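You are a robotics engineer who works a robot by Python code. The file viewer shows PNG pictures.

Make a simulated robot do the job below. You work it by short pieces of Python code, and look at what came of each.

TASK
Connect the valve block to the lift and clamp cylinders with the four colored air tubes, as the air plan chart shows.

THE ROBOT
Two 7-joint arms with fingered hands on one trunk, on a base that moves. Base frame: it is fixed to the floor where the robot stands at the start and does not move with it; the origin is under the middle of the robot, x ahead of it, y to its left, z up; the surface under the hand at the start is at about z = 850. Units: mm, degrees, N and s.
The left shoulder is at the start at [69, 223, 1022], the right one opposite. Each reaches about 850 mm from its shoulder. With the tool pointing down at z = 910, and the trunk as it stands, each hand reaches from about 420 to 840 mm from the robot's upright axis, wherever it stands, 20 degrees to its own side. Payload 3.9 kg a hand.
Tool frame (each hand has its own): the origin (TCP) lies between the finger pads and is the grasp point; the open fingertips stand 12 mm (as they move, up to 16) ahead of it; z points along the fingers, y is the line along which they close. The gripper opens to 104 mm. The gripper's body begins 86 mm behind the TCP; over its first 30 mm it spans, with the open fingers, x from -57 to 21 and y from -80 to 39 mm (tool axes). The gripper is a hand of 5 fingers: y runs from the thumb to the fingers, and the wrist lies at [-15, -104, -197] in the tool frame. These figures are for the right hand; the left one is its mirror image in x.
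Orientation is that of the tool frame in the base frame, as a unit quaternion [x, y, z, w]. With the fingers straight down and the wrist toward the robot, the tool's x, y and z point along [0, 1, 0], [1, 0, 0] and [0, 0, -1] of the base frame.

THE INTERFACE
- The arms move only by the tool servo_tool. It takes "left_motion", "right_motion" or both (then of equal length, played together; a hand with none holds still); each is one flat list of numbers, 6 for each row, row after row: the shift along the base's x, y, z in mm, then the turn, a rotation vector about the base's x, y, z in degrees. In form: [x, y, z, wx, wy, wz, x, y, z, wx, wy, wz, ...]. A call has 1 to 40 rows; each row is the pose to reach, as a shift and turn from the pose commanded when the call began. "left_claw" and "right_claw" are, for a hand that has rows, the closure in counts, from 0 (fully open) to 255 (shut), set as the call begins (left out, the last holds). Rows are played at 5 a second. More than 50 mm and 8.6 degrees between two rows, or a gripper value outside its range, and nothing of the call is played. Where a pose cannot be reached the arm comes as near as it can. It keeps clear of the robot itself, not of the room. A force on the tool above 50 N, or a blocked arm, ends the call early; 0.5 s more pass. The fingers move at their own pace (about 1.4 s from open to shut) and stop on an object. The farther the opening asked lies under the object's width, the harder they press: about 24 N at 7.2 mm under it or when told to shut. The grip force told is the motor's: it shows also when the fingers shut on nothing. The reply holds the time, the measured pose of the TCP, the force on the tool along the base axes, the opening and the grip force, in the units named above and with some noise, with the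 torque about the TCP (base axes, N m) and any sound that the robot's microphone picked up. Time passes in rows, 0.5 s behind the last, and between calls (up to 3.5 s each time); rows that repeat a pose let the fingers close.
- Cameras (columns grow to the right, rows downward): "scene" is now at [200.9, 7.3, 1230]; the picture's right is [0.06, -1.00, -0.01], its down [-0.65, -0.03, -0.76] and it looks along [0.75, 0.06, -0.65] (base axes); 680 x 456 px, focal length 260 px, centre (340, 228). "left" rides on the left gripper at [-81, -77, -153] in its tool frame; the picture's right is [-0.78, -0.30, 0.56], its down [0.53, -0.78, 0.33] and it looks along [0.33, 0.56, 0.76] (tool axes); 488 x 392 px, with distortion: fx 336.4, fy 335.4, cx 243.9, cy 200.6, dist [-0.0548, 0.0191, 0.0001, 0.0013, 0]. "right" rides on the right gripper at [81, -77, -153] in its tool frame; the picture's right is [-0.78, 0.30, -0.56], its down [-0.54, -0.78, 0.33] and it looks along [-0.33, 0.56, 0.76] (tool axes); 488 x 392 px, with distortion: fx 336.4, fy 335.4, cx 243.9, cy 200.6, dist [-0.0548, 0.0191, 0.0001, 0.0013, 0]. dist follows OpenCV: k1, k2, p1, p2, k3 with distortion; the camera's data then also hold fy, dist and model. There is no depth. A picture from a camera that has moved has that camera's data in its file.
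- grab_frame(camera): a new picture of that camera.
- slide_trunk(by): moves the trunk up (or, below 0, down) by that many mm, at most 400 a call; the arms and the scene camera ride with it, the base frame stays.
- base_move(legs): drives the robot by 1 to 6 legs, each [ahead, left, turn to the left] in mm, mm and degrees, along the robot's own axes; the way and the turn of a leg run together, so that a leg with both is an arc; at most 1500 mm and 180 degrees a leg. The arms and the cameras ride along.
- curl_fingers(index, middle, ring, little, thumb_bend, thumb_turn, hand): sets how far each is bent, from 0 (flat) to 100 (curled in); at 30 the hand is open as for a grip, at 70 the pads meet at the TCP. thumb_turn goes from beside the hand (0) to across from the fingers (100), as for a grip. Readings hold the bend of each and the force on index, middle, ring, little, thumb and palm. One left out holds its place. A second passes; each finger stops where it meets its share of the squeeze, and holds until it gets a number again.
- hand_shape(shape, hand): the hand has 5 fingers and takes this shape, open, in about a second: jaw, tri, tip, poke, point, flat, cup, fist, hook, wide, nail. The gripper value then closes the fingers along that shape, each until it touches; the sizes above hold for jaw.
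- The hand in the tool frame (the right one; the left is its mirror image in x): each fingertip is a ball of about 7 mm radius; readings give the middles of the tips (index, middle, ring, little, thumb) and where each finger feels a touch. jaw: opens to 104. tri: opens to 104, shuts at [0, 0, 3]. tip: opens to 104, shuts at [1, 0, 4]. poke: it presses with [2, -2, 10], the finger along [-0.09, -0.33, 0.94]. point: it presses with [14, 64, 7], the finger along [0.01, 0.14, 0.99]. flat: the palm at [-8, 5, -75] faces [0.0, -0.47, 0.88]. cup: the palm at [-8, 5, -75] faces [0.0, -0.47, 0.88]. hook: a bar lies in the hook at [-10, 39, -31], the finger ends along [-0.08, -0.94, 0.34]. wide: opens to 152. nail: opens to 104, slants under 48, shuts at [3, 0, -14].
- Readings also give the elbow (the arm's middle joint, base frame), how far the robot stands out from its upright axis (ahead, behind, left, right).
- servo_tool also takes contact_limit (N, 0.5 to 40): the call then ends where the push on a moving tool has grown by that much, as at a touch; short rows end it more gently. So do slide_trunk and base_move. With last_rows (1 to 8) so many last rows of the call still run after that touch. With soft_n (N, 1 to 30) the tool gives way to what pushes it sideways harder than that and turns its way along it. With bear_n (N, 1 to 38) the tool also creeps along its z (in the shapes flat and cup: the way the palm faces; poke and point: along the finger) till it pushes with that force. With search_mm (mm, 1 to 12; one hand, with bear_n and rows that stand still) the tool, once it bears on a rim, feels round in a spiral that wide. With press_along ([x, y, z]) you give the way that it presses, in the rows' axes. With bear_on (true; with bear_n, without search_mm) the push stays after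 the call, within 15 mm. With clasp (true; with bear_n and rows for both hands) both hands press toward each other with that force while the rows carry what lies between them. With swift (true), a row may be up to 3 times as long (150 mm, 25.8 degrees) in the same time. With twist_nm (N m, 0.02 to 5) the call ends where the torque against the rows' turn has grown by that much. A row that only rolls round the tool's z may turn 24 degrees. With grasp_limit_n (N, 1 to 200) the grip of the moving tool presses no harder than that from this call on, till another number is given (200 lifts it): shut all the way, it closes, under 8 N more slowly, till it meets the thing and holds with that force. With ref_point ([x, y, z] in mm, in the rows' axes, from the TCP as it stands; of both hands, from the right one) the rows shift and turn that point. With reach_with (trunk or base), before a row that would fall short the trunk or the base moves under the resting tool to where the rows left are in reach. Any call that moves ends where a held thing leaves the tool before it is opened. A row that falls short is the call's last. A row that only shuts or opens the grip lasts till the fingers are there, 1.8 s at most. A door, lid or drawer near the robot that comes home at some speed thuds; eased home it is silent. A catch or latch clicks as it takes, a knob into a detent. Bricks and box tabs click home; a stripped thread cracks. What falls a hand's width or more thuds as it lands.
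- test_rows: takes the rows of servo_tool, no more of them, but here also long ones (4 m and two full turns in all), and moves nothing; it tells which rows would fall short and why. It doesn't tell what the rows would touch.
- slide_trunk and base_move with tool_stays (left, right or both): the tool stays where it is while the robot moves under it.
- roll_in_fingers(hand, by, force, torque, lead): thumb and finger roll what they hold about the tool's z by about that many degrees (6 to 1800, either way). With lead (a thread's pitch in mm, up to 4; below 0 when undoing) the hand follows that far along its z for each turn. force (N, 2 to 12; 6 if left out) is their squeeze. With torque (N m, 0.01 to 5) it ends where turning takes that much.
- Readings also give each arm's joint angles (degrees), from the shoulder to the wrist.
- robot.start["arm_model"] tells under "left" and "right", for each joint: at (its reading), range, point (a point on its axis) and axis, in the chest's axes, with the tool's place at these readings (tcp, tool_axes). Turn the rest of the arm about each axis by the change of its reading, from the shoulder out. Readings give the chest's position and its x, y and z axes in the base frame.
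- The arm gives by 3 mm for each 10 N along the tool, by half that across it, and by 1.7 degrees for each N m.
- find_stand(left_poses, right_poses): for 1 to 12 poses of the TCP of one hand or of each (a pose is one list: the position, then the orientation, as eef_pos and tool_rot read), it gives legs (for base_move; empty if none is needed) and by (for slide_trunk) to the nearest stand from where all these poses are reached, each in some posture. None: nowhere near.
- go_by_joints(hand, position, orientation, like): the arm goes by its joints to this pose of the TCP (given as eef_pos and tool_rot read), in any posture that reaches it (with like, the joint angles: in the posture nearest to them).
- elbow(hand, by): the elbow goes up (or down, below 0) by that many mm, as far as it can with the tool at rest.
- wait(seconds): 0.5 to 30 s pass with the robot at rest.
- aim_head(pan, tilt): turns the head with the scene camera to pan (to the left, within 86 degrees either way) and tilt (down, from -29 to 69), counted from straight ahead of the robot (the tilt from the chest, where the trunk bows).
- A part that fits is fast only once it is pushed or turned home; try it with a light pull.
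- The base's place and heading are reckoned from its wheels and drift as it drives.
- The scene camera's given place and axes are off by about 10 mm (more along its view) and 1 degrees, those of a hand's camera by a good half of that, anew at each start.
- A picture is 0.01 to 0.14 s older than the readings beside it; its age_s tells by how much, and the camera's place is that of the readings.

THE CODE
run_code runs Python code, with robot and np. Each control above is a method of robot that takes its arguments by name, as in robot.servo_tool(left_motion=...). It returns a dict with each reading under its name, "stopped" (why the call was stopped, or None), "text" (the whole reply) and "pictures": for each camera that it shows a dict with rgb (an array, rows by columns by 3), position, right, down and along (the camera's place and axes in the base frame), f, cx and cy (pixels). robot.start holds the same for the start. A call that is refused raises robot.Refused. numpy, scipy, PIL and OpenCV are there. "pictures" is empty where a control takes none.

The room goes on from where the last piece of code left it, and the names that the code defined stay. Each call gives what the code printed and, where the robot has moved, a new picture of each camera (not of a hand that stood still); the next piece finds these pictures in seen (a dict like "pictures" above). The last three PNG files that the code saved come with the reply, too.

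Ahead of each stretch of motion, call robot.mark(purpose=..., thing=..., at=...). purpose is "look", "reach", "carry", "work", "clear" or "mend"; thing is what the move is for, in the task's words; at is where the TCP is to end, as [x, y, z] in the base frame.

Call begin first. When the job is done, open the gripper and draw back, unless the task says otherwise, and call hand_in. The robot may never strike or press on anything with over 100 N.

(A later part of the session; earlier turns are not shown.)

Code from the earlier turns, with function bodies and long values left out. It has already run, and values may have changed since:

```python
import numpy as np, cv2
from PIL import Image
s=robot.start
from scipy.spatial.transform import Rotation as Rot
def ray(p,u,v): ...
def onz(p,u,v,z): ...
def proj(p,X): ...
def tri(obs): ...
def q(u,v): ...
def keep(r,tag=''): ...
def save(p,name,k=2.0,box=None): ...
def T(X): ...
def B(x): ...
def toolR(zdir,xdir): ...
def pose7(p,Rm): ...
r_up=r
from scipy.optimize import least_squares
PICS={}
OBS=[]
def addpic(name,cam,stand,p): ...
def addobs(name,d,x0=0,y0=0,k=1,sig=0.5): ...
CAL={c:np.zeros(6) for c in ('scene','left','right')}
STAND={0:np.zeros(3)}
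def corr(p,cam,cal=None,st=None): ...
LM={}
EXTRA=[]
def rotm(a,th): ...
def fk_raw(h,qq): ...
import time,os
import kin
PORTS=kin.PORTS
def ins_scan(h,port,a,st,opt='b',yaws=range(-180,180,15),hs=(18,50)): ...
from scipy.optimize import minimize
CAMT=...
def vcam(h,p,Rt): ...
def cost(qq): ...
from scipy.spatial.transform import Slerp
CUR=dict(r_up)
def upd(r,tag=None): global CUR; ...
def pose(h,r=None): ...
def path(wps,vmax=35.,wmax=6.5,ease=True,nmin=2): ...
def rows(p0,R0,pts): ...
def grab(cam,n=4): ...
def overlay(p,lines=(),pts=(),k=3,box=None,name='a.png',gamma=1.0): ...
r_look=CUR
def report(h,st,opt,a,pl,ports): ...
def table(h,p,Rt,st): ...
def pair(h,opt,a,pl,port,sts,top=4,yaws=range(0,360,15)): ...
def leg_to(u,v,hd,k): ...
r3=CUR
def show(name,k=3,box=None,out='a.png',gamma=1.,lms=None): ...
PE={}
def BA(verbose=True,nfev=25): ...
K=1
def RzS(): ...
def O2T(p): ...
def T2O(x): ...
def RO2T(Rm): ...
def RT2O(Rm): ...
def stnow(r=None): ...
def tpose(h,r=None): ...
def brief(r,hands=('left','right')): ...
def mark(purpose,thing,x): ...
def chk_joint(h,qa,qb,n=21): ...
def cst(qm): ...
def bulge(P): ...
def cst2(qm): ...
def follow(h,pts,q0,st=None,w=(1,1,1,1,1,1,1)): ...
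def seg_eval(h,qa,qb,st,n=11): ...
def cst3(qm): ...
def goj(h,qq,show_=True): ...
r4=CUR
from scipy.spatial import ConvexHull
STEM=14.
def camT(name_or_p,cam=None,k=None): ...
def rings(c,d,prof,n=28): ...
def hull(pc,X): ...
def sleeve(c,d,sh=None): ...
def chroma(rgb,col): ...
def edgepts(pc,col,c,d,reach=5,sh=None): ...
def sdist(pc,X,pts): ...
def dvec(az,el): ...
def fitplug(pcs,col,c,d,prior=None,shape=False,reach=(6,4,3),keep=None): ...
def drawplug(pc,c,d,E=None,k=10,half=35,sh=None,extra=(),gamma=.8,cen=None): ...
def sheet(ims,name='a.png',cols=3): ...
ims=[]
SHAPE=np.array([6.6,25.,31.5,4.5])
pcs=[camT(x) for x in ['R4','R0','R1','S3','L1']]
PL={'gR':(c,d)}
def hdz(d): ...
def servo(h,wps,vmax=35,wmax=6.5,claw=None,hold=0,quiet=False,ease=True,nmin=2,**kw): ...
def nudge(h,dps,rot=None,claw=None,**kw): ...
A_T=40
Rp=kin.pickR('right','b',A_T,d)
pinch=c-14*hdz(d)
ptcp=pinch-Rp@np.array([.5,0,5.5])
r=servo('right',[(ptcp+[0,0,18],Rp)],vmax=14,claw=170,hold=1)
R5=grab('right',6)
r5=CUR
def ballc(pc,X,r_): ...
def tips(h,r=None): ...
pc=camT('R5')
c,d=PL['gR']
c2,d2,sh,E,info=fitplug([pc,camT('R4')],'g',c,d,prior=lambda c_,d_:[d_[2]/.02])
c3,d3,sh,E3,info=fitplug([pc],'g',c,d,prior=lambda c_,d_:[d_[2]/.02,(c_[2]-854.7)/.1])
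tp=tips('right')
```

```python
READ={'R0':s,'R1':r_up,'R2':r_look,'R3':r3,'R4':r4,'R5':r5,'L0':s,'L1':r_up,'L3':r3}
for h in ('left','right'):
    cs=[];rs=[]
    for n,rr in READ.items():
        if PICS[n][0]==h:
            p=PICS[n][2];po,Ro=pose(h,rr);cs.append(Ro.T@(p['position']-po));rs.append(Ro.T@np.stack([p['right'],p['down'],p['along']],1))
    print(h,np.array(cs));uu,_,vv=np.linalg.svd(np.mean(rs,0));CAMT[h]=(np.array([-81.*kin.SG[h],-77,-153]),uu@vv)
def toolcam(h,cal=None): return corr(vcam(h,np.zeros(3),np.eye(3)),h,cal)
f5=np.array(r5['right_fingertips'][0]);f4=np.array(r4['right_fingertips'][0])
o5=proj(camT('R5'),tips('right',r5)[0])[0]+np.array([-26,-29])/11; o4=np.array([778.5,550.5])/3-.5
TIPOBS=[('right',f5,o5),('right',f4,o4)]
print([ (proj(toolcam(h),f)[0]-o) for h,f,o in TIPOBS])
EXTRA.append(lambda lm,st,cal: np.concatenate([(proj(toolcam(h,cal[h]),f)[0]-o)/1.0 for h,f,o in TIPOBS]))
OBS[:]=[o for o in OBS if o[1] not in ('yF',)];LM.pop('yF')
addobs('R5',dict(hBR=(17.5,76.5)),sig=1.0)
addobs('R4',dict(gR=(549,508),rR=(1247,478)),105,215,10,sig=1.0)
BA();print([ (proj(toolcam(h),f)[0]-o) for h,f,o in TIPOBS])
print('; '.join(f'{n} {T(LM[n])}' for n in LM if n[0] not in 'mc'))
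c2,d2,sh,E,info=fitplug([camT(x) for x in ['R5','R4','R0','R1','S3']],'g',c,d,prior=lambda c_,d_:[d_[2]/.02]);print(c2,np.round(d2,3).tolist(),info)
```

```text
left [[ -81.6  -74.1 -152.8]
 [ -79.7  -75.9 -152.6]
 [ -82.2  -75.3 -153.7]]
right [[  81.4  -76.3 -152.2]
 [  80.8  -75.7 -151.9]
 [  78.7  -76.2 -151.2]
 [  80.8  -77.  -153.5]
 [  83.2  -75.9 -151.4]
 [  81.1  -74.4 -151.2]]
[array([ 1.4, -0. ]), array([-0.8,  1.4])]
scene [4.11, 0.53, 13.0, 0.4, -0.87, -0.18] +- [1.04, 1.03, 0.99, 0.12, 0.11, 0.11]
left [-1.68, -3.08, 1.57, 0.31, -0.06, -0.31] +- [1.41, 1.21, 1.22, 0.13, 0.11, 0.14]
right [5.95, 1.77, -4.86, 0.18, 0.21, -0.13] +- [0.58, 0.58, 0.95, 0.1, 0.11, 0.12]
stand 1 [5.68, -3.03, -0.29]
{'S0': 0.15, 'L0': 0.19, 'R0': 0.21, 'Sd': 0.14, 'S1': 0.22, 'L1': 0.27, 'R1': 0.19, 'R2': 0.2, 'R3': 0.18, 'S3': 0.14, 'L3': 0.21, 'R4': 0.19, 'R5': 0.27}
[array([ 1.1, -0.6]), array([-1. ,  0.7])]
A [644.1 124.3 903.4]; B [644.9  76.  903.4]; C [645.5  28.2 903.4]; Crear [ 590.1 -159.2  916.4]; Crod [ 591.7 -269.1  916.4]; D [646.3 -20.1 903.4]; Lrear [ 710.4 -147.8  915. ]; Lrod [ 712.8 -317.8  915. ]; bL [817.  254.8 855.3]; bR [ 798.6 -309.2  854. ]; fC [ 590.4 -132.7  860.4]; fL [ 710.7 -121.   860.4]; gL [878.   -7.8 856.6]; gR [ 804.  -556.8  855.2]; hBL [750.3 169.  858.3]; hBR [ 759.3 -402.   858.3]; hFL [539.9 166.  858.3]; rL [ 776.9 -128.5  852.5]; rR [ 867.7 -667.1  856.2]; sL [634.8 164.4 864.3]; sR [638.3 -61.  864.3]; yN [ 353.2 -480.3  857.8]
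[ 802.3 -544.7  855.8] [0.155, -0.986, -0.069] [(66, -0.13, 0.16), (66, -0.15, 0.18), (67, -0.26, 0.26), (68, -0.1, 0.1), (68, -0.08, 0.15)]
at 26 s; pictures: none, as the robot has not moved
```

```python
r=nudge('right',[[.7,-.5,-z] for z in (4,8,12,15,17,19,21,23)],contact_limit=2.5);print(tips('right')[[0,4]]);print(r['text'])
```

```text
t 27.5 stopped: stopped in row 7 (right hand): the force on the tool changed by as much as was asked; the commanded pose now lies on the row's line, as far along as the tool got | trunk [-392.0, -1.0] chest [ 122.9 -432.7 1278.8]
right T [ 801.  -529.2  861.1] F(t) [-0.1  0.4  2. ] Tq [-0.02, 0.02, -0.03] w 35.7 gf 0.0 ff [0.0, 0.0, 0.1, 0.1, 0.8, 0.1] 
    q [9.0, 45.1, -17.4, 91.7, -6.9, -89.1, 38.1] sw 58 clear 90
  >> right_touch : [None, None, None, None, [3.8, -29.1, 12.3]]
  >> right joints allow a turn about the tool's z of : [110.0, -140.0]
  >> stopped in row 7 (right hand) : the force on the tool changed by as much as was asked; the commanded pose now lies on the row's line, as far along as the tool got
[[ 824.1 -527.   858.8]
 [ 776.  -535.4  859.8]]
time_s: 27.5
left_eef_pos: [217.6, 197.3, 1445.5]
left_tool_rot: [0.175, 0.985, 0.002, -0.001]
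left_ft_force: [-1.0, 0.4, 0.0]
left_ft_torque: [0.02, -0.01, -0.03]
left_gripper_width: 103.8
left_gripper_force: 0.2
left_shape: jaw
left_bend: [30.0, 30.0, 30.0, 30.0, 30.0, 97.0]
left_finger forces: [0.1, 0.0, 0.1, 0.1, 0.0, 0.1]
left_fingertips: [[-6.2, 58.3, 4.0], [10.9, 58.9, 4.1], [27.7, 60.6, -0.2], [43.3, 56.5, -19.0], [0.4, -58.7, 1.4]]
left_joint angles: [116.1, 39.6, -56.2, 83.1, 77.2, -115.1, 38.1]
left_elbow: [-16.5, 57.0, 1402.0]
right_eef_pos: [942.1, -149.8, 861.1]
right_tool_rot: [0.45, 0.825, -0.161, 0.301]
right_ft_force: [-0.2, 0.3, 2.0]
right_ft_torque: [-0.02, 0.02, -0.03]
right_gripper_width: 35.7
right_gripper_force: 0.0
right_shape: tip
right_bend: [57.0, 93.0, 95.0, 96.0, 57.0, 100.0]
right_finger forces: [0.0, 0.0, 0.1, 0.1, 0.8, 0.1]
right_fingertips: [[0.6, 23.1, 2.7], [-8.7, -2.8, -47.3], [-24.8, -6.7, -54.8], [-37.0, -8.6, -61.9], [-1.1, -25.7, 2.5]]
right_touch: [-, -, -, -, [3.8, -29.1, 12.3]]
right_joint angles: [9.0, 45.1, -17.4, 91.7, -6.9, -89.1, 38.1]
right_elbow: [739.7, -407.9, 1048.6]
right joints allow a turn about the tool's z of: [110.0, -140.0]
trunk travel left (down, up): [-392.0, -1.0]
robot x, y, heading: [296.6, -314.7, 69.8]
stands out: [531.0, 299.0, 498.0, 580.0]
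chest position: [284.3, -340.8, 1278.8]
chest axes: [[0.3451, 0.9386, -0.0009], [-0.9386, 0.3451, 0.0005], [0.0007, 0.0006, 1.0]]
head pan, tilt: [-45.0, 52.0]
stopped in row 7 (right hand): the force on the tool changed by as much as was asked; the commanded pose now lies on the row's line, as far along as the tool got
at 27 s; pictures: scene, right
```

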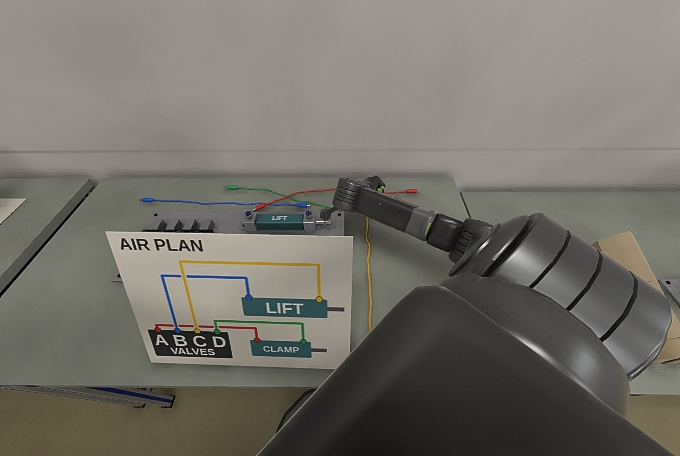

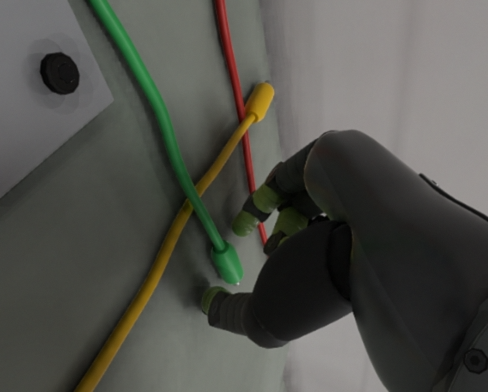

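```python
R6=grab('right',6);r6=CUR;addpic('R6','right',1,R6)
def still(n): return [[0,0,0]]*n
r=nudge('right',still(4),claw=255,bear_n=3,press_along=[0,0,-1]);print(r['right_fingertips'],r['right_bend']);print(tips('right')[[0,4]])
R7=grab('right',6);r7=CUR;addpic('R7','right',1,R7)
sheet([drawplug(camT(n),c2,d2,None,k=8,half=50,extra=[(ballc(camT(n),tips('right',rr)[i],7),(255,255,0)) for i in (0,4)],gamma=.6) for n,rr in (('R6',r6),('R7',r7))])
```

```text
t 30.2 stopped: None | trunk [-392.0, -1.0] chest [ 121.8 -434.  1277.2]
right T [ 801.1 -529.4  861.6] F(t) [-0.3 -0.4  3.1] Tq [0.01, 0.01, -0.04] w 6.5 gf 23.8 ff [25.7, 0.0, 0.0, 0.0, 22.9, 0.0] 
    q [9.0, 45.1, -17.4, 91.6, -7.1, -89.1, 38.2] sw 59 clear 89
  >> left_mean force : [-0.14, -0.06, 0.16]
  >> right_mean force : [0.17, -0.7, 3.2]
  >> right_touch : [[1.7, 6.7, 5.0], None, None, None, [1.5, -7.7, 3.4]]
  >> right joints allow a turn about the tool's z of : [110.0, -140.0]
[[0.8, 9.4, 4.1], [-8.2, -1.4, -58.4], [-24.9, -5.6, -65.8], [-36.9, -5.7, -70.1], [0.2, -13.0, 3.2]] [68.0, 100.0, 100.0, 100.0, 65.0, 100.0]
[[ 810.7 -530.   858. ]
 [ 788.6 -533.3  858.9]]
at 30 s; pictures: scene, right, a.png
```

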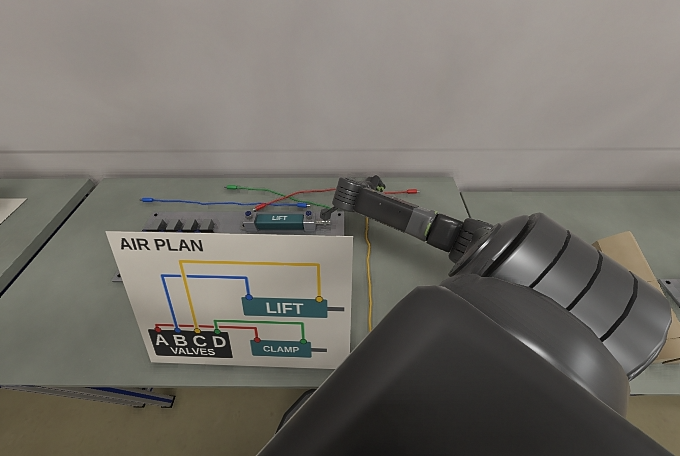

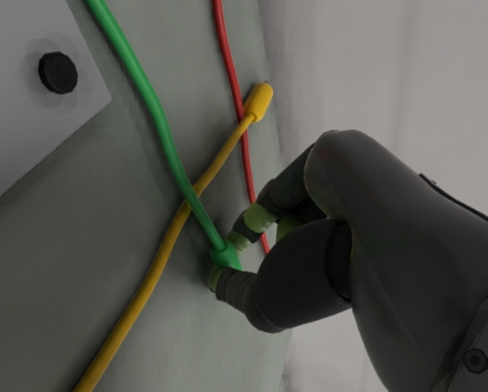

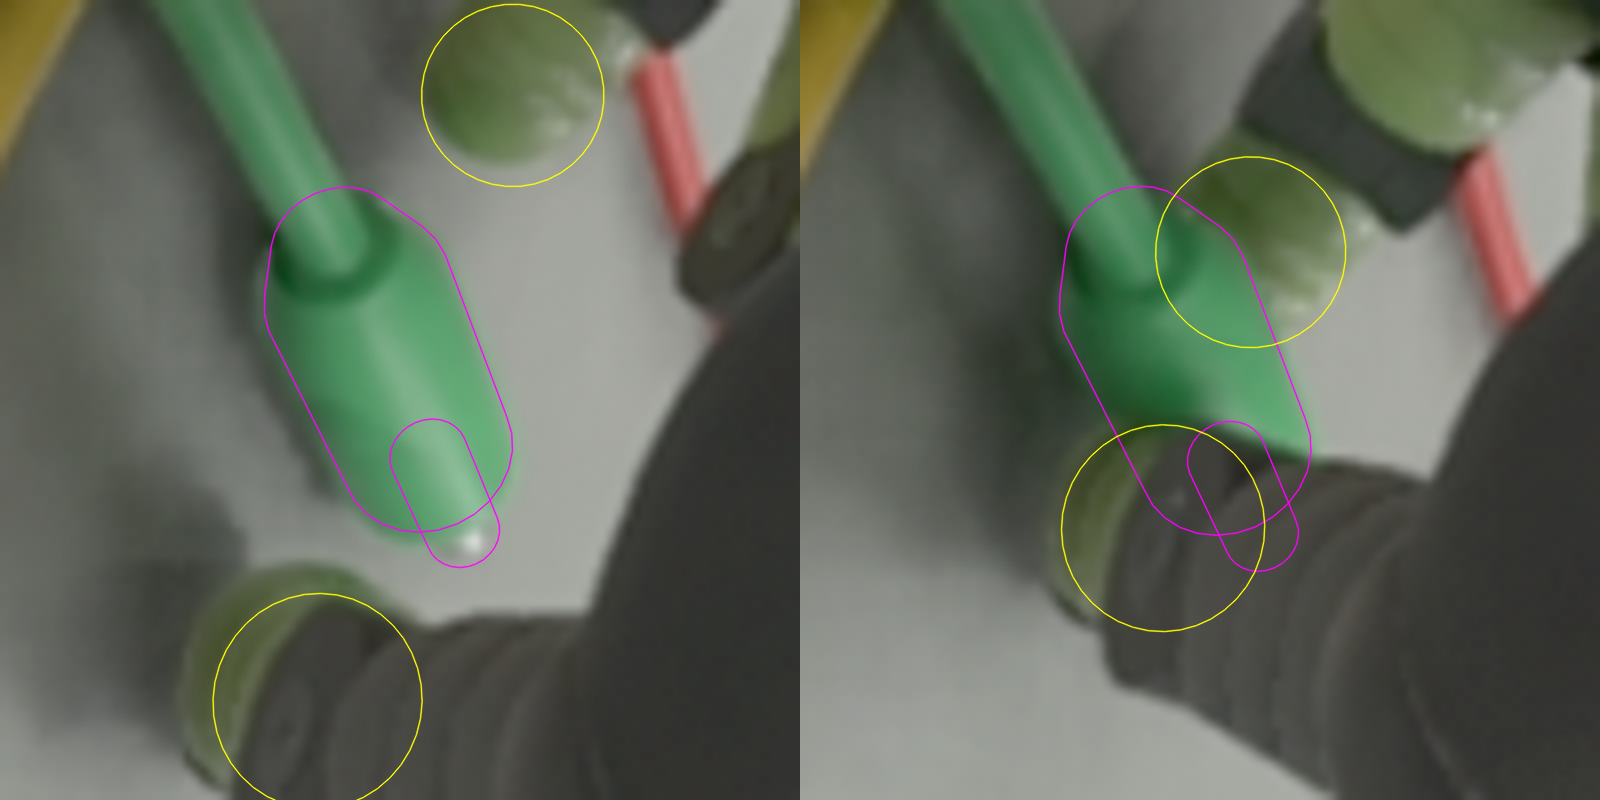

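```python
st=stnow();qL=np.array(CUR['left_joint angles'])
for n in PORTS: PORTS[n]=tuple(T(LM[n]))
def body_spheres(h,qq,st,openw=59):
    S_,E_,W_,p_,R_=kin.fk(h,qq,st);X=np.r_[kin.HS,[[0,openw,3,10],[0,-openw,3,10],[0,(openw+42)/2+5,-22,11],[0,-(openw+42)/2-3,-22,13]]]
    P=p_+(X[:,:3]*[-kin.SG[h],1,1])@R_.T;t=np.linspace(0,1,7)[:,None]
    return np.r_[P,S_+t*(E_-S_),E_+t*(W_-E_)],np.r_[X[:,3],[58]*7,[50]*7]
def mind(a,b): return (np.linalg.norm(a[0][:,None]-b[0][None],axis=-1)-a[1][:,None]-b[1][None]).min()
RIN=[]
for port,yaw in (('Crod',140),('Crear',140),('Lrod',140)):
    Ri=kin.insR('right',kin.plugdir('right','b',40),yaw)
    for dz in (15,70):
        o=kin.ik('right',np.array(PORTS[port])+[0,0,dz],Ri,st,[60]);RIN.append(body_spheres('right',o[0][0,0],st,15));print(port,o[0][0,0],kin.armclear(*o[1:]),kin.handclear('right',np.array(PORTS[port])+[0,0,dz],Ri))
RALL=(np.concatenate([a for a,b in RIN]),np.concatenate([b for a,b in RIN]))
def obs_cost(qq,h,ports,other,q0,azs,det=False,wts=None):
    S_,E_,W_,p_,R_=kin.fk(h,qq,st);pc=vcam(h,p_,R_);sp=body_spheres(h,qq,st);X=np.array([PORTS[n] for n in ports]);px=proj(pc,X)
    if h=='right': px[:,0]=488-px[:,0]
    v=pc['position']-X;dist=np.linalg.norm(v,axis=1);el=np.degrees(np.arcsin(v[:,2]/dist));az=np.degrees(np.arctan2(v[:,1],v[:,0]))
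    c1=(np.minimum(kin.dbig(sp[0]),kin.dlow(sp[0])-45)-sp[1]).min();c2=mind(sp,other)
    t=np.linspace(.1,1,12)[:,None,None];los=kin.dchart(X+t*v).min()
    pen=(np.maximum(0,285-px[:,0])**2+np.maximum(0,px[:,0]-455)**2+np.maximum(0,35-px[:,1])**2+np.maximum(0,px[:,1]-320)**2).sum()/20+(np.maximum(0,(v@pc['along']))**2).sum()
    pen+=max(0,40-c1)**2+max(0,50-c2)**2+max(0,15-los)**2+(np.maximum(0,np.maximum(kin.LO+8-qq,qq-kin.HI+8))**2).sum()+max(0,30-qq[3])**2+max(0,qq[1]-80)**2
    c=pen+dist.mean()/3+(np.maximum(0,el-52)**2).sum()/4+(np.maximum(0,abs(kin.wrap(az-azs))-50)**2).sum()/10+np.linalg.norm(qq-q0)/10
    if det: print(' q',qq,'tcp',p_,'cam',pc['position'],'\n px',px.tolist() and np.round(px).tolist(),'dist',dist,'el',el,'az',az,'clear',round(c1),round(c2),round(los),'cost',round(c))
    return c
rng=np.random.default_rng(1);res=[];t0=time.time()
args=('left',['Crod','Crear','Lrod'],RALL,qL,140)
for i in range(14):
    x0=np.array([95,-5,-30,45,0,-40,0])+rng.normal(0,1,7)*[15,10,50,15,70,40,70]
    o=minimize(obs_cost,x0,args=args,method='BFGS',options=dict(maxiter=60));res.append((o.fun,o.x))
res.sort(key=lambda a:a[0])
for f,x in res[:6]: obs_cost(x,*args,det=True)
print(time.time()-t0)
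```

```text
Crod [  1.1  47.7 -11.5 102.5  88.3 -44.8  12.6] [92.7] (np.float64(72.80951016674973), np.float64(25.57415344677274))
Crod [  2.6  51.3  -8.2 109.   86.7 -48.4  21.9] [96.] (np.float64(76.73159044403423), np.float64(72.77602433883158))
Crear [ 25.5  43.2 -37.2  92.3  81.1 -37.1  24.7] [63.8] (np.float64(71.15181662525808), np.float64(25.574153446772733))
Crear [ 28.8  46.2 -35.7  98.8  78.1 -41.7  33.9] [70.7] (np.float64(75.13353393955992), np.float64(72.77602433883158))
Lrod [ 13.3  50.1 -10.2  76.3 106.  -57.9  -9.4] [111.2] (np.float64(113.02326459965707), np.float64(25.57415344677274))
Lrod [ 13.7  53.9  -7.5  83.1 104.9 -59.7  -1. ] [111.2] (np.float64(113.02326459965707), np.float64(72.77602433883158))
 q [  64.6    1.1   24.2   28.9   17.1 -108.    55.3] tcp [ 454.1   83.4 1001.3] cam [ 466.   228.5 1122.6] 
 px [[389.0, 316.0], [385.0, 276.0], [457.0, 295.0]] dist [553.1 456.3 634.4] el [21.9 26.9 19.1] az [104.2 107.7 114.3] clear 40 248 33 cost 198
 q [ 66.8   9.5 -48.8  96.5  50.9 -94.8  14.9] tcp [ 502.5 -100.5 1132.8] cam [ 427.4 -188.1 1283.1] 
 px [[455.0, 126.0], [367.0, 192.0], [421.0, 34.0]] dist [409.9 402.1 483.5] el [63.4 65.7 49.6] az [ 153.7 -169.9  155.6] clear 40 119 13 cost 235
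 q [  38.9  -10.2  -46.9  130.7   -6.3 -113.8   73.5] tcp [ 465.  -212.9 1174.2] cam [ 388.9 -284.5 1332.3] 
 px [[348.0, 340.0], [277.0, 288.0], [425.0, 297.0]] dist [462.9 478.6 529.3] el [63.9 60.3 52. ] az [-175.7 -148.1  174.1] clear 50 104 10 cost 374
 q [ 162.4   43.4  -77.8  121.2  139.8  -80.8 -112.9] tcp [ 232.4 -241.8 1457.3] cam [  85.1 -179.2 1558.8] 
 px [[289.0, 146.0], [334.0, 130.0], [285.0, 184.0]] dist [823.  817.3 909.8] el [51.3 51.8 45. ] az [ 169.9 -177.7  167.5] clear 381 276 3 cost 439
 q [ -61.5   77.1 -141.   102.2 -155.3 -112.   165.8] tcp [-226.5 -404.2 1279.2] cam [-327.6 -353.8 1431.2] 
 px [[290.0, 65.0], [266.0, 35.0], [316.0, 67.0]] dist [1057.1 1070.1 1162. ] el [29.1 28.8 26.4] az [-174.7 -168.  -178. ] clear 421 330 3 cost 616
 q [  93.8   77.4 -122.3  136.7  -13.6  -19.3  152.7] tcp [ 307.2  -59.4 1081.6] cam [ 181.7  -76.1 1222.5] 
 px [[423.0, 291.0], [354.0, 251.0], [452.0, 259.0]] dist [546.9 517.1 659.6] el [34.  36.3 27.8] az [154.8 168.5 155.5] clear 98 275 -13 cost 994
22.88041353225708
at 30 s; pictures: none, as the robot has not moved
```

```python
def sample_obs(h,ports,other,q0,azs,N=4000,seed=0,top=6,drange=(230,450),erange=(30,62)):
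    rng=np.random.default_rng(seed);X=np.mean([PORTS[n] for n in ports],0);out=[];cT,RcT=CAMT[h]
    for i in range(N):
        cp=X+rng.uniform(*drange)*dvec(azs+rng.uniform(-60,60),rng.uniform(*erange))
        if kin.dbig(cp)<55: continue
        u_=rng.uniform(310,430);u_=u_ if h=='left' else 488-u_
        dc=np.array([(u_-244)/336,(rng.uniform(70,290)-200)/336,1]);dc/=np.linalg.norm(dc);w=(X-cp)/np.linalg.norm(X-cp)
        Rc=Rot.from_rotvec(w*rng.uniform(0,2*np.pi)).as_matrix()@Rot.align_vectors([w],[dc])[0].as_matrix()
        Rt=Rc@RcT.T;p_=cp-Rt@cT
        if kin.handclear(h,p_,Rt)[0]<20: continue
        o=kin.ik(h,p_,Rt,st,[15,40,65,90])
        if o is None: continue
        Q=o[0].reshape(-1,7);ok=((Q>kin.LO+4)&(Q<kin.HI-4)).all(1)
        if not ok.any(): continue
        Q=Q[ok];qq=Q[np.linalg.norm(Q-q0,axis=1).argmin()];out.append((obs_cost(qq,h,ports,other,q0,azs),qq))
    out.sort(key=lambda a:a[0]);res=[]
    for f,x in out[:top]:
        o=minimize(obs_cost,x,args=(h,ports,other,q0,azs),method='BFGS',options=dict(maxiter=40));res.append((o.fun,o.x))
    res.sort(key=lambda a:a[0])
    for f,x in res: obs_cost(x,h,ports,other,q0,azs,det=True)
    return res
t0=time.time();res=sample_obs('left',['Crod','Crear','Lrod'],RALL,qL,140,N=12000,top=7);print(time.time()-t0)
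```

```text
q [ 87.3  -3.1 -96.4  29.8 -22.3  82.1  -2.1] tcp [ 627.9 -128.  1119. ] cam [ 538.7   39.1 1122.9] 
 px [[349.0, 63.0], [439.0, 34.0], [366.0, 159.0]] dist [374.8 290.8 448.2] el [33.4 45.2 27.6] az [ 99.8 104.5 116. ] clear 40 50 53 cost 148
 q [ 85.5  -3.  -89.7  29.9 -29.1  83.   -0.3] tcp [ 627.7 -128.6 1119.1] cam [ 538.6   38.6 1122.5] 
 px [[351.0, 63.0], [442.0, 34.0], [368.0, 159.0]] dist [374.1 290.2 447.7] el [33.4 45.2 27.6] az [ 99.8 104.6 116.1] clear 40 50 53 cost 148
 q [  76.4  -11.3  -38.9   30.    87.9  -98.4 -164.1] tcp [ 619.6 -131.4 1107.2] cam [ 534.    31.3 1153.3] 
 px [[326.0, 116.0], [413.0, 101.0], [329.0, 207.0]] dist [386.9 309.  458.9] el [37.7 50.  31.3] az [100.9 106.4 117.1] clear 40 50 49 cost 150
 q [  76.5   -7.5  -46.8   33.6   98.6  -93.7 -164.3] tcp [ 622.2 -126.5 1114.6] cam [ 531.1   35.8 1150.1] 
 px [[330.0, 98.0], [417.0, 80.0], [336.0, 188.0]] dist [388.9 310.  461.9] el [36.9 48.9 30.6] az [101.2 106.8 117.2] clear 40 52 47 cost 151
 q [  73.9   -4.8  -44.8   46.6   89.8  -84.3 -120.9] tcp [ 628.  -112.6 1120.9] cam [ 482.6   -8.8 1183.8] 
 px [[369.0, 80.0], [455.0, 130.0], [315.0, 153.0]] dist [388.9 325.1 469.9] el [43.4 55.3 34.9] az [112.7 125.6 126.7] clear 40 50 15 cost 152
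 q [  76.4   -8.   -42.8   37.2   94.7 -101.5 -142.4] tcp [ 590.  -135.6 1120.6] cam [ 497.2   19.  1178.8] 
 px [[362.0, 165.0], [454.0, 186.0], [335.0, 245.0]] dist [401.  330.5 479.1] el [40.9 52.6 33.4] az [108.2 117.5 122.6] clear 40 50 24 cost 154
 q [  71.1   -1.6  -43.4   54.3   95.8  -93.6 -151.2] tcp [ 595.8 -138.9 1139.8] cam [ 500.5   20.6 1176.9] 
 px [[357.0, 107.0], [453.0, 95.0], [356.0, 193.0]] dist [400.2 328.9 477.7] el [40.6 52.4 33.2] az [107.5 116.5 122.1] clear 39 49 26 cost 156
22.605377197265625
at 30 s; pictures: none, as the robot has not moved
```

```python
qO=np.array([75,-6,-44,43,92,-92,-130.]);obs_cost(qO,'left',['Crod','Crear','Lrod'],RALL,qL,140,det=True)
qO=res[4][1];obs_cost(qO,'left',['Crod','Crear','Lrod'],RALL,qL,140,det=True)
def jointpts(h,qa,qb,n):
    w=np.ones(n);w[0]=.45;w[1]=.85;w[-1]=.35;w[-2]=.7;t=(np.cumsum(w)/w.sum())[:,None]
    _,_,_,p_,R_=kin.fk(h,qa*(1-t)+qb*t,stnow());return list(zip(p_,R_))
def steps(p0,R0,pts):
    P=np.array([p0]+[a for a,b in pts]);Q=Rot.from_matrix([R0]+[b for a,b in pts]);return np.linalg.norm(np.diff(P,axis=0),axis=1).max(),np.degrees((Q[1:]*Q[:-1].inv()).magnitude()).max()
def torows(h,pts):
    po,Ro=pose(h);return rows(po,Ro,[(T2O(p),RT2O(Rm)) for p,Rm in pts])
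def swclear(h,pts,sws=(30,45,60,75,90,105)):
    out=[]
    for p_,R_ in pts:
        o=kin.ik(h,p_,R_,stnow(),sws);out.append(list(p_)+(list(kin.armclear(*o[1:])) if o else [np.nan]*len(sws))+list(kin.handclear(h,p_,R_)))
    return np.array(out)
p0,R0=tpose('right')
G_d=R0.T@hdz(d2);G_c=R0.T@(np.array([801.9,-544.7,855.8])-p0);print('in hand',G_c,G_d)
Ri=kin.insR('right',G_d,140);ph=np.array(PORTS['Crod'])+[0,0,STEM+25]-Ri@G_c;print(ph)
sl=Slerp([0,1],Rot.from_matrix([R0,Ri]));Rs=lambda t:sl(t).as_matrix()
ptsR=path([(p0,R0),(p0+[-2,4,45],R0),(np.array([755,-400,1000.]),Rs(.4)),(np.array([665,-295,1000.]),Rs(.8)),(ph,Ri)],vmax=22,wmax=5)
n=len(ptsR);ptsL=jointpts('left',qL,qO,n);print(n,steps(p0,R0,ptsR),steps(*tpose('left'),ptsL))
print(np.c_[swclear('right',ptsR),follow('right',ptsR,CUR['right_joint angles'])[:,7]][::2]);print(chk_joint('left',qL,qO,11))
print(robot.test_rows(left_motion=torows('left',ptsL),right_motion=torows('right',ptsR))['text'])
```

```text
q [  75.   -6.  -44.   43.   92.  -92. -130.] tcp [ 611.1 -121.7 1120.2] cam [ 486.4    5.7 1184.4] 
 px [[356.0, 120.0], [443.0, 156.0], [315.0, 194.0]] dist [398.  331.2 478. ] el [42.3 54.  34.3] az [111.  122.2 125. ] clear 41 51 18 cost 154
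 q [  73.9   -4.8  -44.8   46.6   89.8  -84.3 -120.9] tcp [ 628.  -112.6 1120.9] cam [ 482.6   -8.8 1183.8] 
 px [[369.0, 80.0], [455.0, 130.0], [315.0, 153.0]] dist [388.9 325.1 469.9] el [43.4 55.3 34.9] az [112.7 125.6 126.7] clear 40 50 15 cost 152
in hand [-7.9 -1.6 14.2] [-0.8  0.   0.6]
[ 597.2 -271.6  970.6]
24 (np.float64(21.52922552021105), np.float64(4.894668225963025)) (np.float64(26.009846378684323), np.float64(8.113416835390694))
[[ 801.  -529.2  871.3   67.8   88.6   97.2   97.2   97.2   97.2   81.4   18.6   58.5]
 [ 798.8 -524.7  909.9   70.7   91.5  107.2  115.9  122.3  126.2   83.6   56.4   58. ]
 [ 792.5 -504.9  942.6   82.7  103.1  116.5  124.5  129.9  132.4   89.2  107.5   55.5]
 [ 782.7 -473.1  970.    87.5  107.9  122.5  132.2  138.3  141.7   98.1  133.9   51. ]
 [ 770.6 -437.2  990.3   89.7  112.1  129.4  140.8  148.5  152.5  109.1  141.6   46. ]
 [ 756.  -401.9 1000.    92.3  116.8  134.5  147.4  156.1  160.3  120.3  138.4   41. ]
 [ 738.9 -372.2 1000.    94.4  118.7  136.3  149.1  157.6  161.7  128.9  120.7   37. ]
 [ 717.6 -342.4 1000.    93.6  116.8  134.1  146.1  154.2  158.1  141.6  106.8   33. ]
 [ 693.  -315.8 1000.    91.   112.5  129.4  139.8  146.9  150.7  133.7  100.4   29. ]
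 [ 666.  -295.6 1000.    88.2  108.   122.1  132.   137.3  140.8  123.4   94.    25. ]
 [ 634.6 -281.5  990.7   82.9  101.7  112.1  119.5  123.2  126.   104.7   78.5   22. ]
 [ 603.8 -272.9  974.1   73.9   90.9  101.9  107.3  110.8  112.8   83.3   63.8   19.5]]
[[   0.   282.    84.  1443.5  455.6  416.6  617.6  397.6]
 [  10.   317.3   79.5 1418.5  455.6  369.   592.7  357.7]
 [  20.   353.1   73.9 1390.9  438.1  322.6  561.8  316.1]
 [  30.   389.7   66.4 1360.7  400.7  278.1  519.3  272.6]
 [  40.   427.1   55.6 1328.1  361.9  236.3  478.   227.7]
 [  50.   464.7   40.7 1293.5  320.7  198.1  436.4  182.6]
 [  60.   501.8   20.7 1257.7  278.2  162.5  390.9  140.8]
 [  70.   537.6   -4.8 1221.5  234.1  132.7  346.   110.5]
 [  80.   571.2  -35.8 1186.   188.6  107.6  302.   101.5]
 [  90.   601.5  -72.  1152.1  143.1   91.2  260.   112.2]
 [ 100.   628.  -112.6 1120.9   97.6   39.8  221.6  134. ]]
every row is in reach
left fingertips at the last pose, as now bent (base frame): [[623.0, 101.0, 1111.0], [636.0, 102.0, 1121.0], [646.0, 103.0, 1136.0], [644.0, 104.0, 1160.0], [601.0, 216.0, 1124.0]]
right fingertips at the last pose, as now bent (base frame): [[649.0, 10.0, 967.0], [697.0, -15.0, 1000.0], [713.0, -22.0, 992.0], [723.0, -26.0, 986.0], [644.0, -11.0, 967.0]]
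at 30 s; pictures: scene
```

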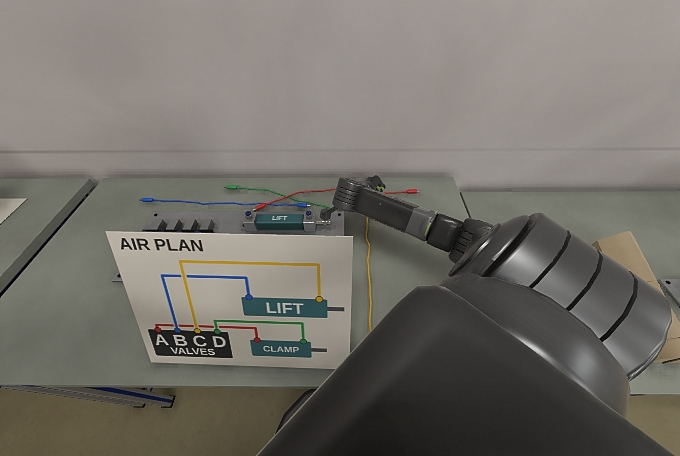

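```python
mark('carry','green air tube',ph-[0,0,39])
r=robot.servo_tool(left_motion=torows('left',ptsL[:8]),right_motion=torows('right',ptsR[:8]));brief(r);print(r['right_fingertips'])
R8=grab('right',6);r8=CUR
def camtool(p,h):
    o=toolcam(h);o['rgb']=p['rgb'];return o
sheet([drawplug(camtool(x,'right'),G_c,G_d,None,k=8,half=50,gamma=.6) for x in (R7,R8)])
```

```text
t 33.0 stopped: None | trunk [-392.0, -1.0] chest [ 123.7 -434.2 1279.4]
left T [ 399.4   63.4 1351.7] F(t) [ 0.2  0.5 -0.8] Tq [-0.01, -0.02, -0.01] w 103.8 gf 0.1 ff [0.0, 0.0, 0.0, 0.0, 0.1, 0.0] 
    q [109.5, 29.4, -66.9, 72.1, 92.6, -97.1, -12.9] sw 72 clear 412
right T [ 776.2 -455.4  978.4] F(t) [ 0.1 -0.  -0.7] Tq [-0.02, -0.04, -0.02] w 7.6 gf 10.6 ff [9.3, 0.0, 0.0, 0.0, 9.3, 0.0] 
    q [15.1, 47.5, -3.1, 107.6, 19.5, -98.8, 27.1] sw 48 clear 113
  >> right_touch : [[1.6, 4.8, 3.5], None, None, None, [1.7, -7.9, 2.4]]
  >> left joints allow a turn about the tool's z of : [50.0, -150.0]
  >> right joints allow a turn about the tool's z of : [40.0, -200.0]
[[2.3, 9.5, 3.9], [-8.1, -1.8, -59.0], [-25.6, -4.0, -66.3], [-36.9, -5.7, -70.1], [1.1, -13.0, 3.4]]
at 34 s; pictures: scene, right, left, a.png
```

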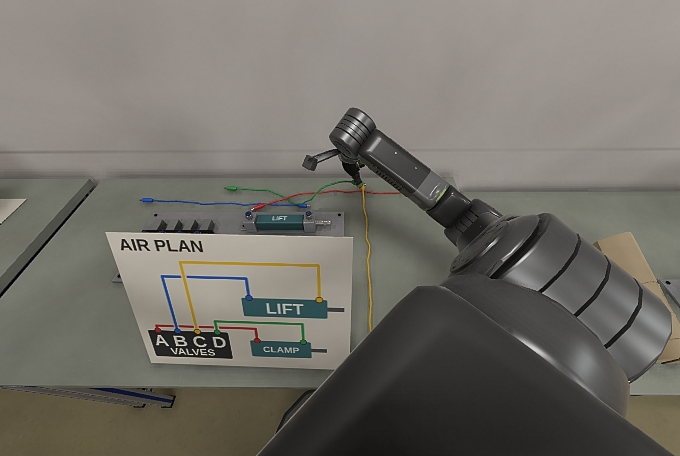

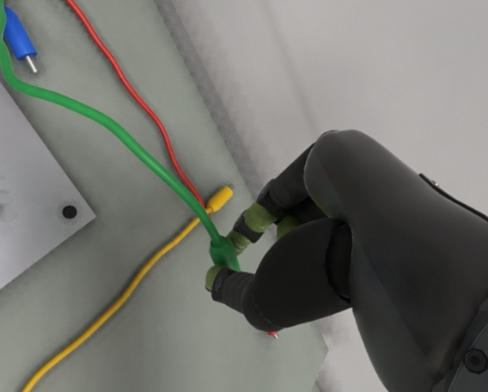

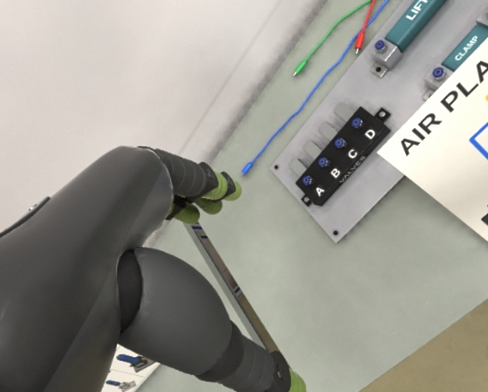

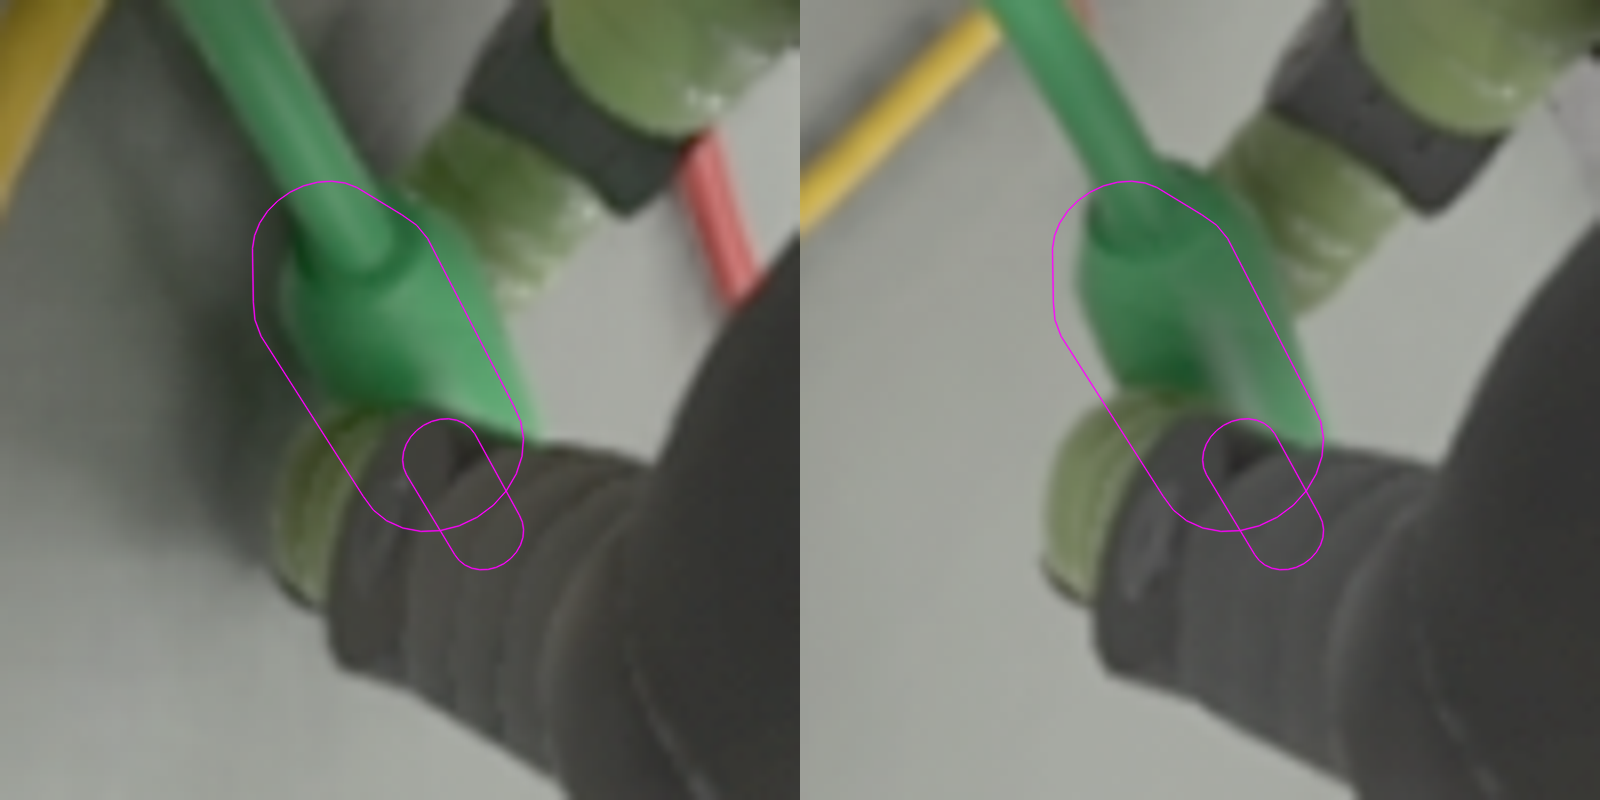

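```python
L8=grab('left',4);addpic('L8','left',1,L8);addpic('R8','right',1,R8)
fR=follow('right',ptsR[8:],CUR['right_joint angles']);fL=follow('left',ptsL[8:],CUR['left_joint angles']);print(fR[::3]);print(fL[::3])
assert fR[:,8].min()>35 and fL[:,8].min()>35
r=robot.servo_tool(left_motion=torows('left',ptsL[8:]),right_motion=torows('right',ptsR[8:]),right_claw=255);brief(r);print(r['right_fingertips'])
R9=grab('right',6);L9=grab('left',8);r9=CUR;addpic('R9','right',1,R9);addpic('L9','left',1,L9)
overlay(L9,k=6,box=(270,10,488,220),name='a.png')
sheet([drawplug(camtool(x,'right'),G_c,G_d,None,k=8,half=50,gamma=.6) for x in (R8,R9)],'b.png')
```

```text
[[ 17.5  46.3  -2.4 107.6  22.6 -99.4  26.8  45.8 113.3 109.1 141.6]
 [ 19.6  41.8   1.8 107.4  32.6 -98.   25.7  38.8 108.7 124.  129.4]
 [ 18.5  36.7   5.9 107.1  41.9 -94.2  24.8  32.8  98.5 141.6 106.8]
 [ 15.8  30.8  10.2 107.4  50.7 -90.2  22.7  26.8  84.  128.8  97.1]
 [ 10.1  24.2  14.5 107.7  60.3 -85.1  17.6  21.8  68.4 104.7  78.5]
 [  4.5  18.7  16.6 106.7  67.2 -80.9  10.7  18.8  56.1  79.1  61.9]]
[[ 107.5   27.6  -66.8   70.3   93.4  -95.1  -20.4   71.8  393.1  247.9  489.7]
 [ 101.3   21.7  -65.5   65.5   96.   -91.1  -42.    70.3  335.9  196.1  433.9]
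 [  95.1   15.7  -63.9   60.6   98.5  -87.3  -63.7   67.8  275.4  149.3  372.9]
 [  88.9    9.8  -62.5   55.7  101.1  -83.4  -85.3   64.8  211.5  113.9  313.3]
 [  82.5    3.5  -60.4   50.8  102.8  -80.1 -106.8   60.3  146.4   90.3  256.6]
 [  78.3   -0.7  -59.4   47.4  104.5  -77.6 -121.5   57.3  103.6   39.8  221.6]]
t 37.5 stopped: None | trunk [-392.0, -1.0] chest [ 123.3 -434.2 1279.5]
left T [ 629.5 -110.2 1119.7] F(t) [-0.3  0.3  0.3] Tq [-0.01, 0.0, -0.02] w 103.5 gf 0.0 ff [0.1, 0.0, 0.0, 0.0, 0.0, 0.0] 
    q [77.7, -0.7, -58.2, 48.0, 103.3, -78.0, -120.8] sw 56 clear 103
right T [ 597.5 -272.1  971.5] F(t) [-0.2 -0.2 -0.9] Tq [-0.03, 0.06, 0.0] w 8.2 gf 10.9 ff [10.1, 0.0, 0.1, 0.1, 10.2, 0.0] 
    q [4.2, 18.6, 17.1, 107.6, 67.2, -81.3, 11.3] sw 19 clear 56
  >> right_touch : [[1.7, 5.1, 4.2], None, None, None, [2.2, -8.1, 3.1]]
  >> left joints allow a turn about the tool's z of : [70.0, -70.0]
  >> right joints allow a turn about the tool's z of : [160.0, -170.0]
[[2.3, 9.5, 3.9], [-8.1, -1.8, -59.0], [-25.6, -4.0, -66.3], [-36.9, -5.7, -70.1], [2.4, -13.3, 3.8]]
at 38 s; pictures: scene, right, left, a.png, b.png
```

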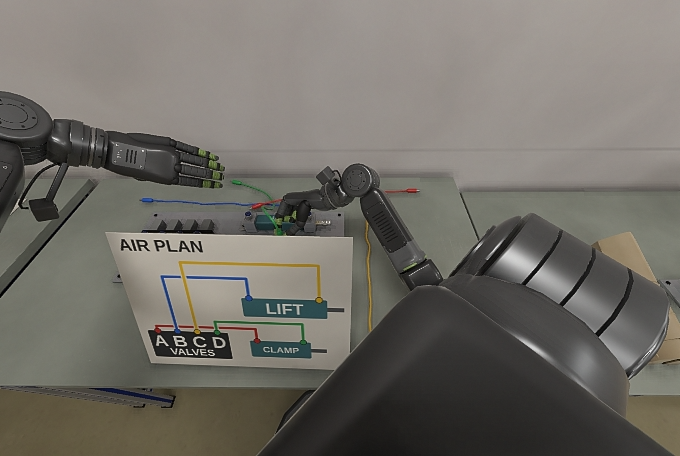

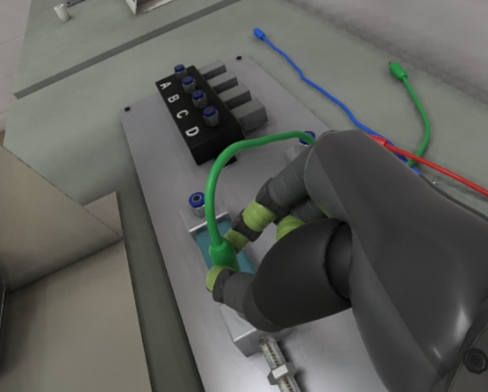

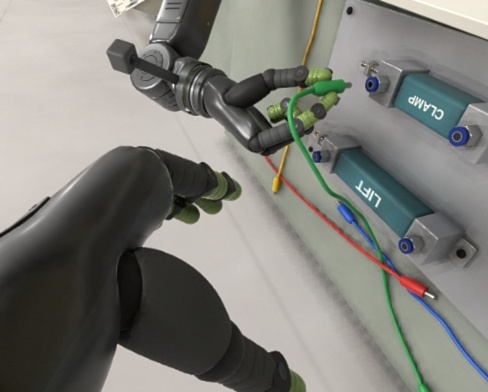

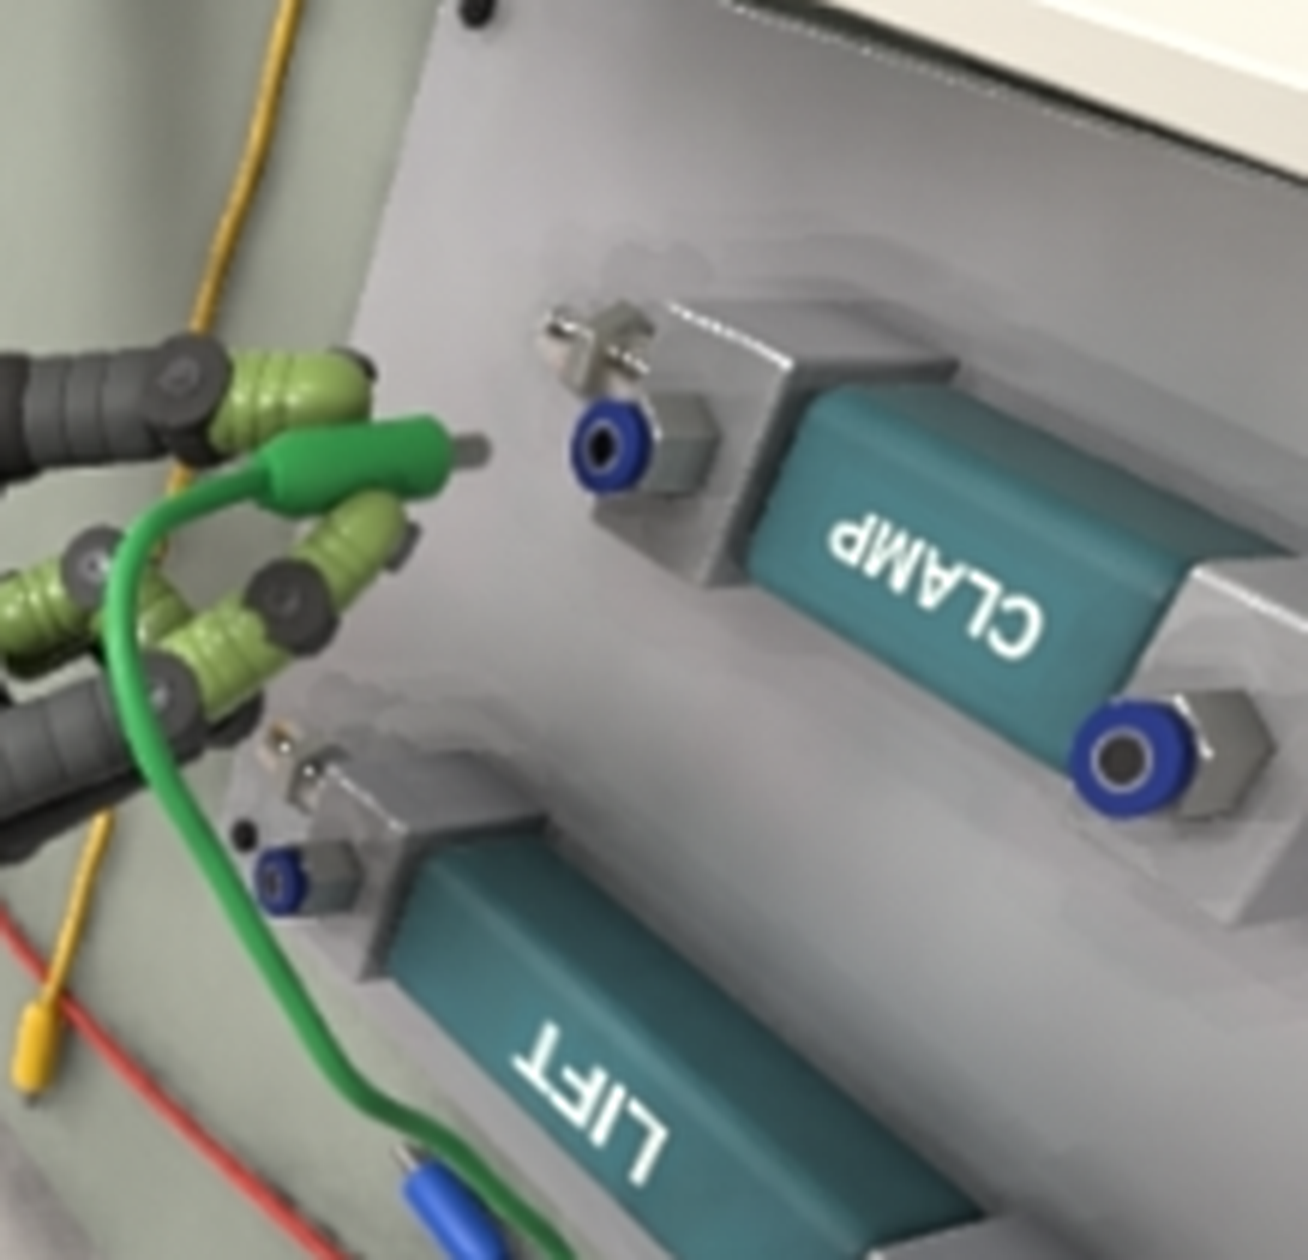

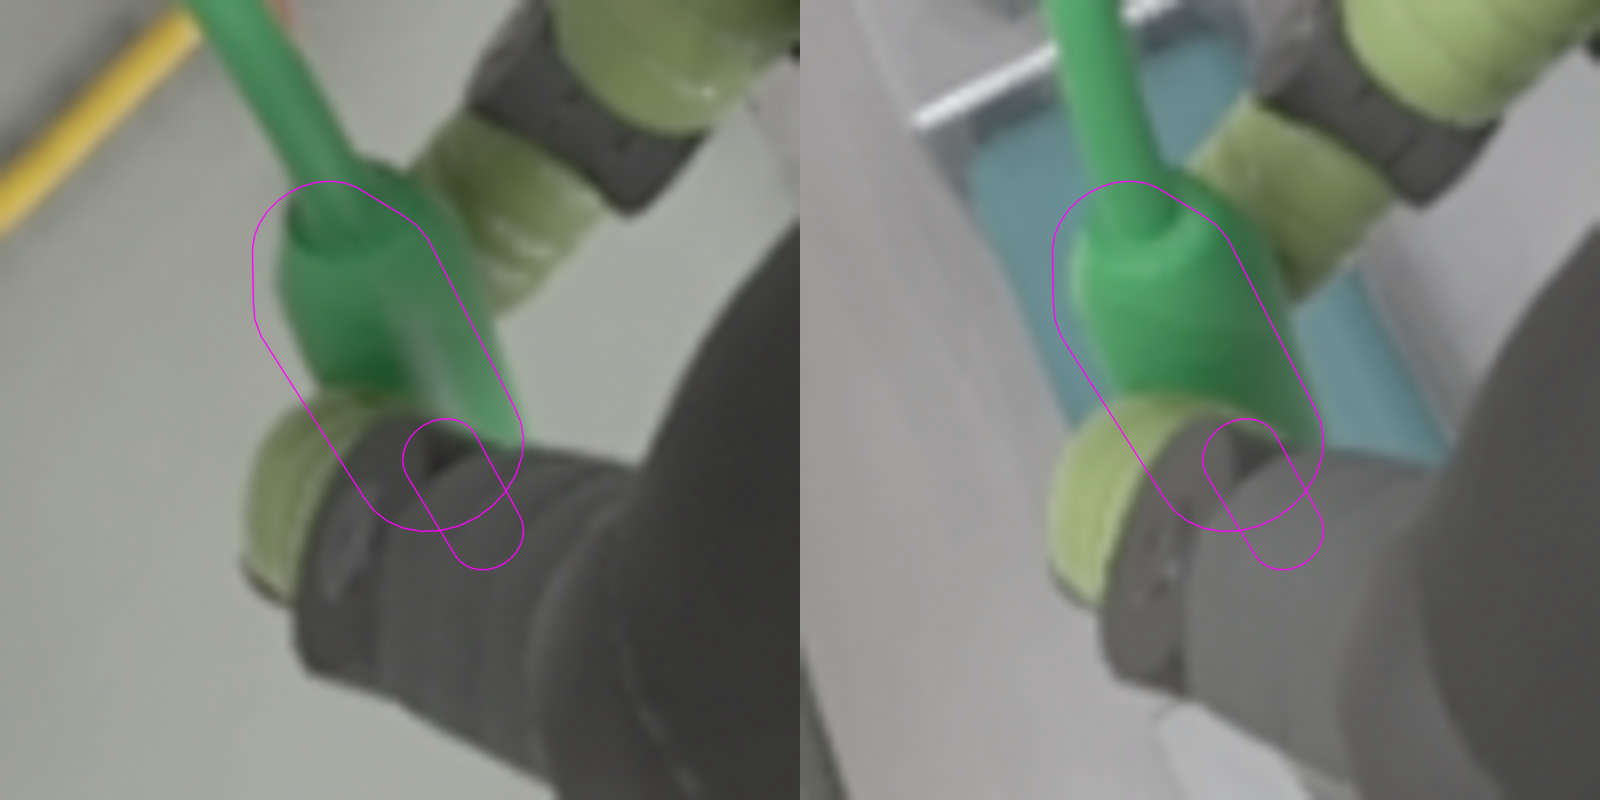

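```python
overlay(R9,k=8,box=(115,45,320,225),name='a.png',gamma=.8)
overlay(L9,k=14,box=(300,60,400,120),name='b.png',gamma=.8)
overlay(L9,k=8,box=(380,110,488,310),name='c.png',gamma=.8)
```

```text
at 38 s; pictures: a.png, b.png, c.png
```

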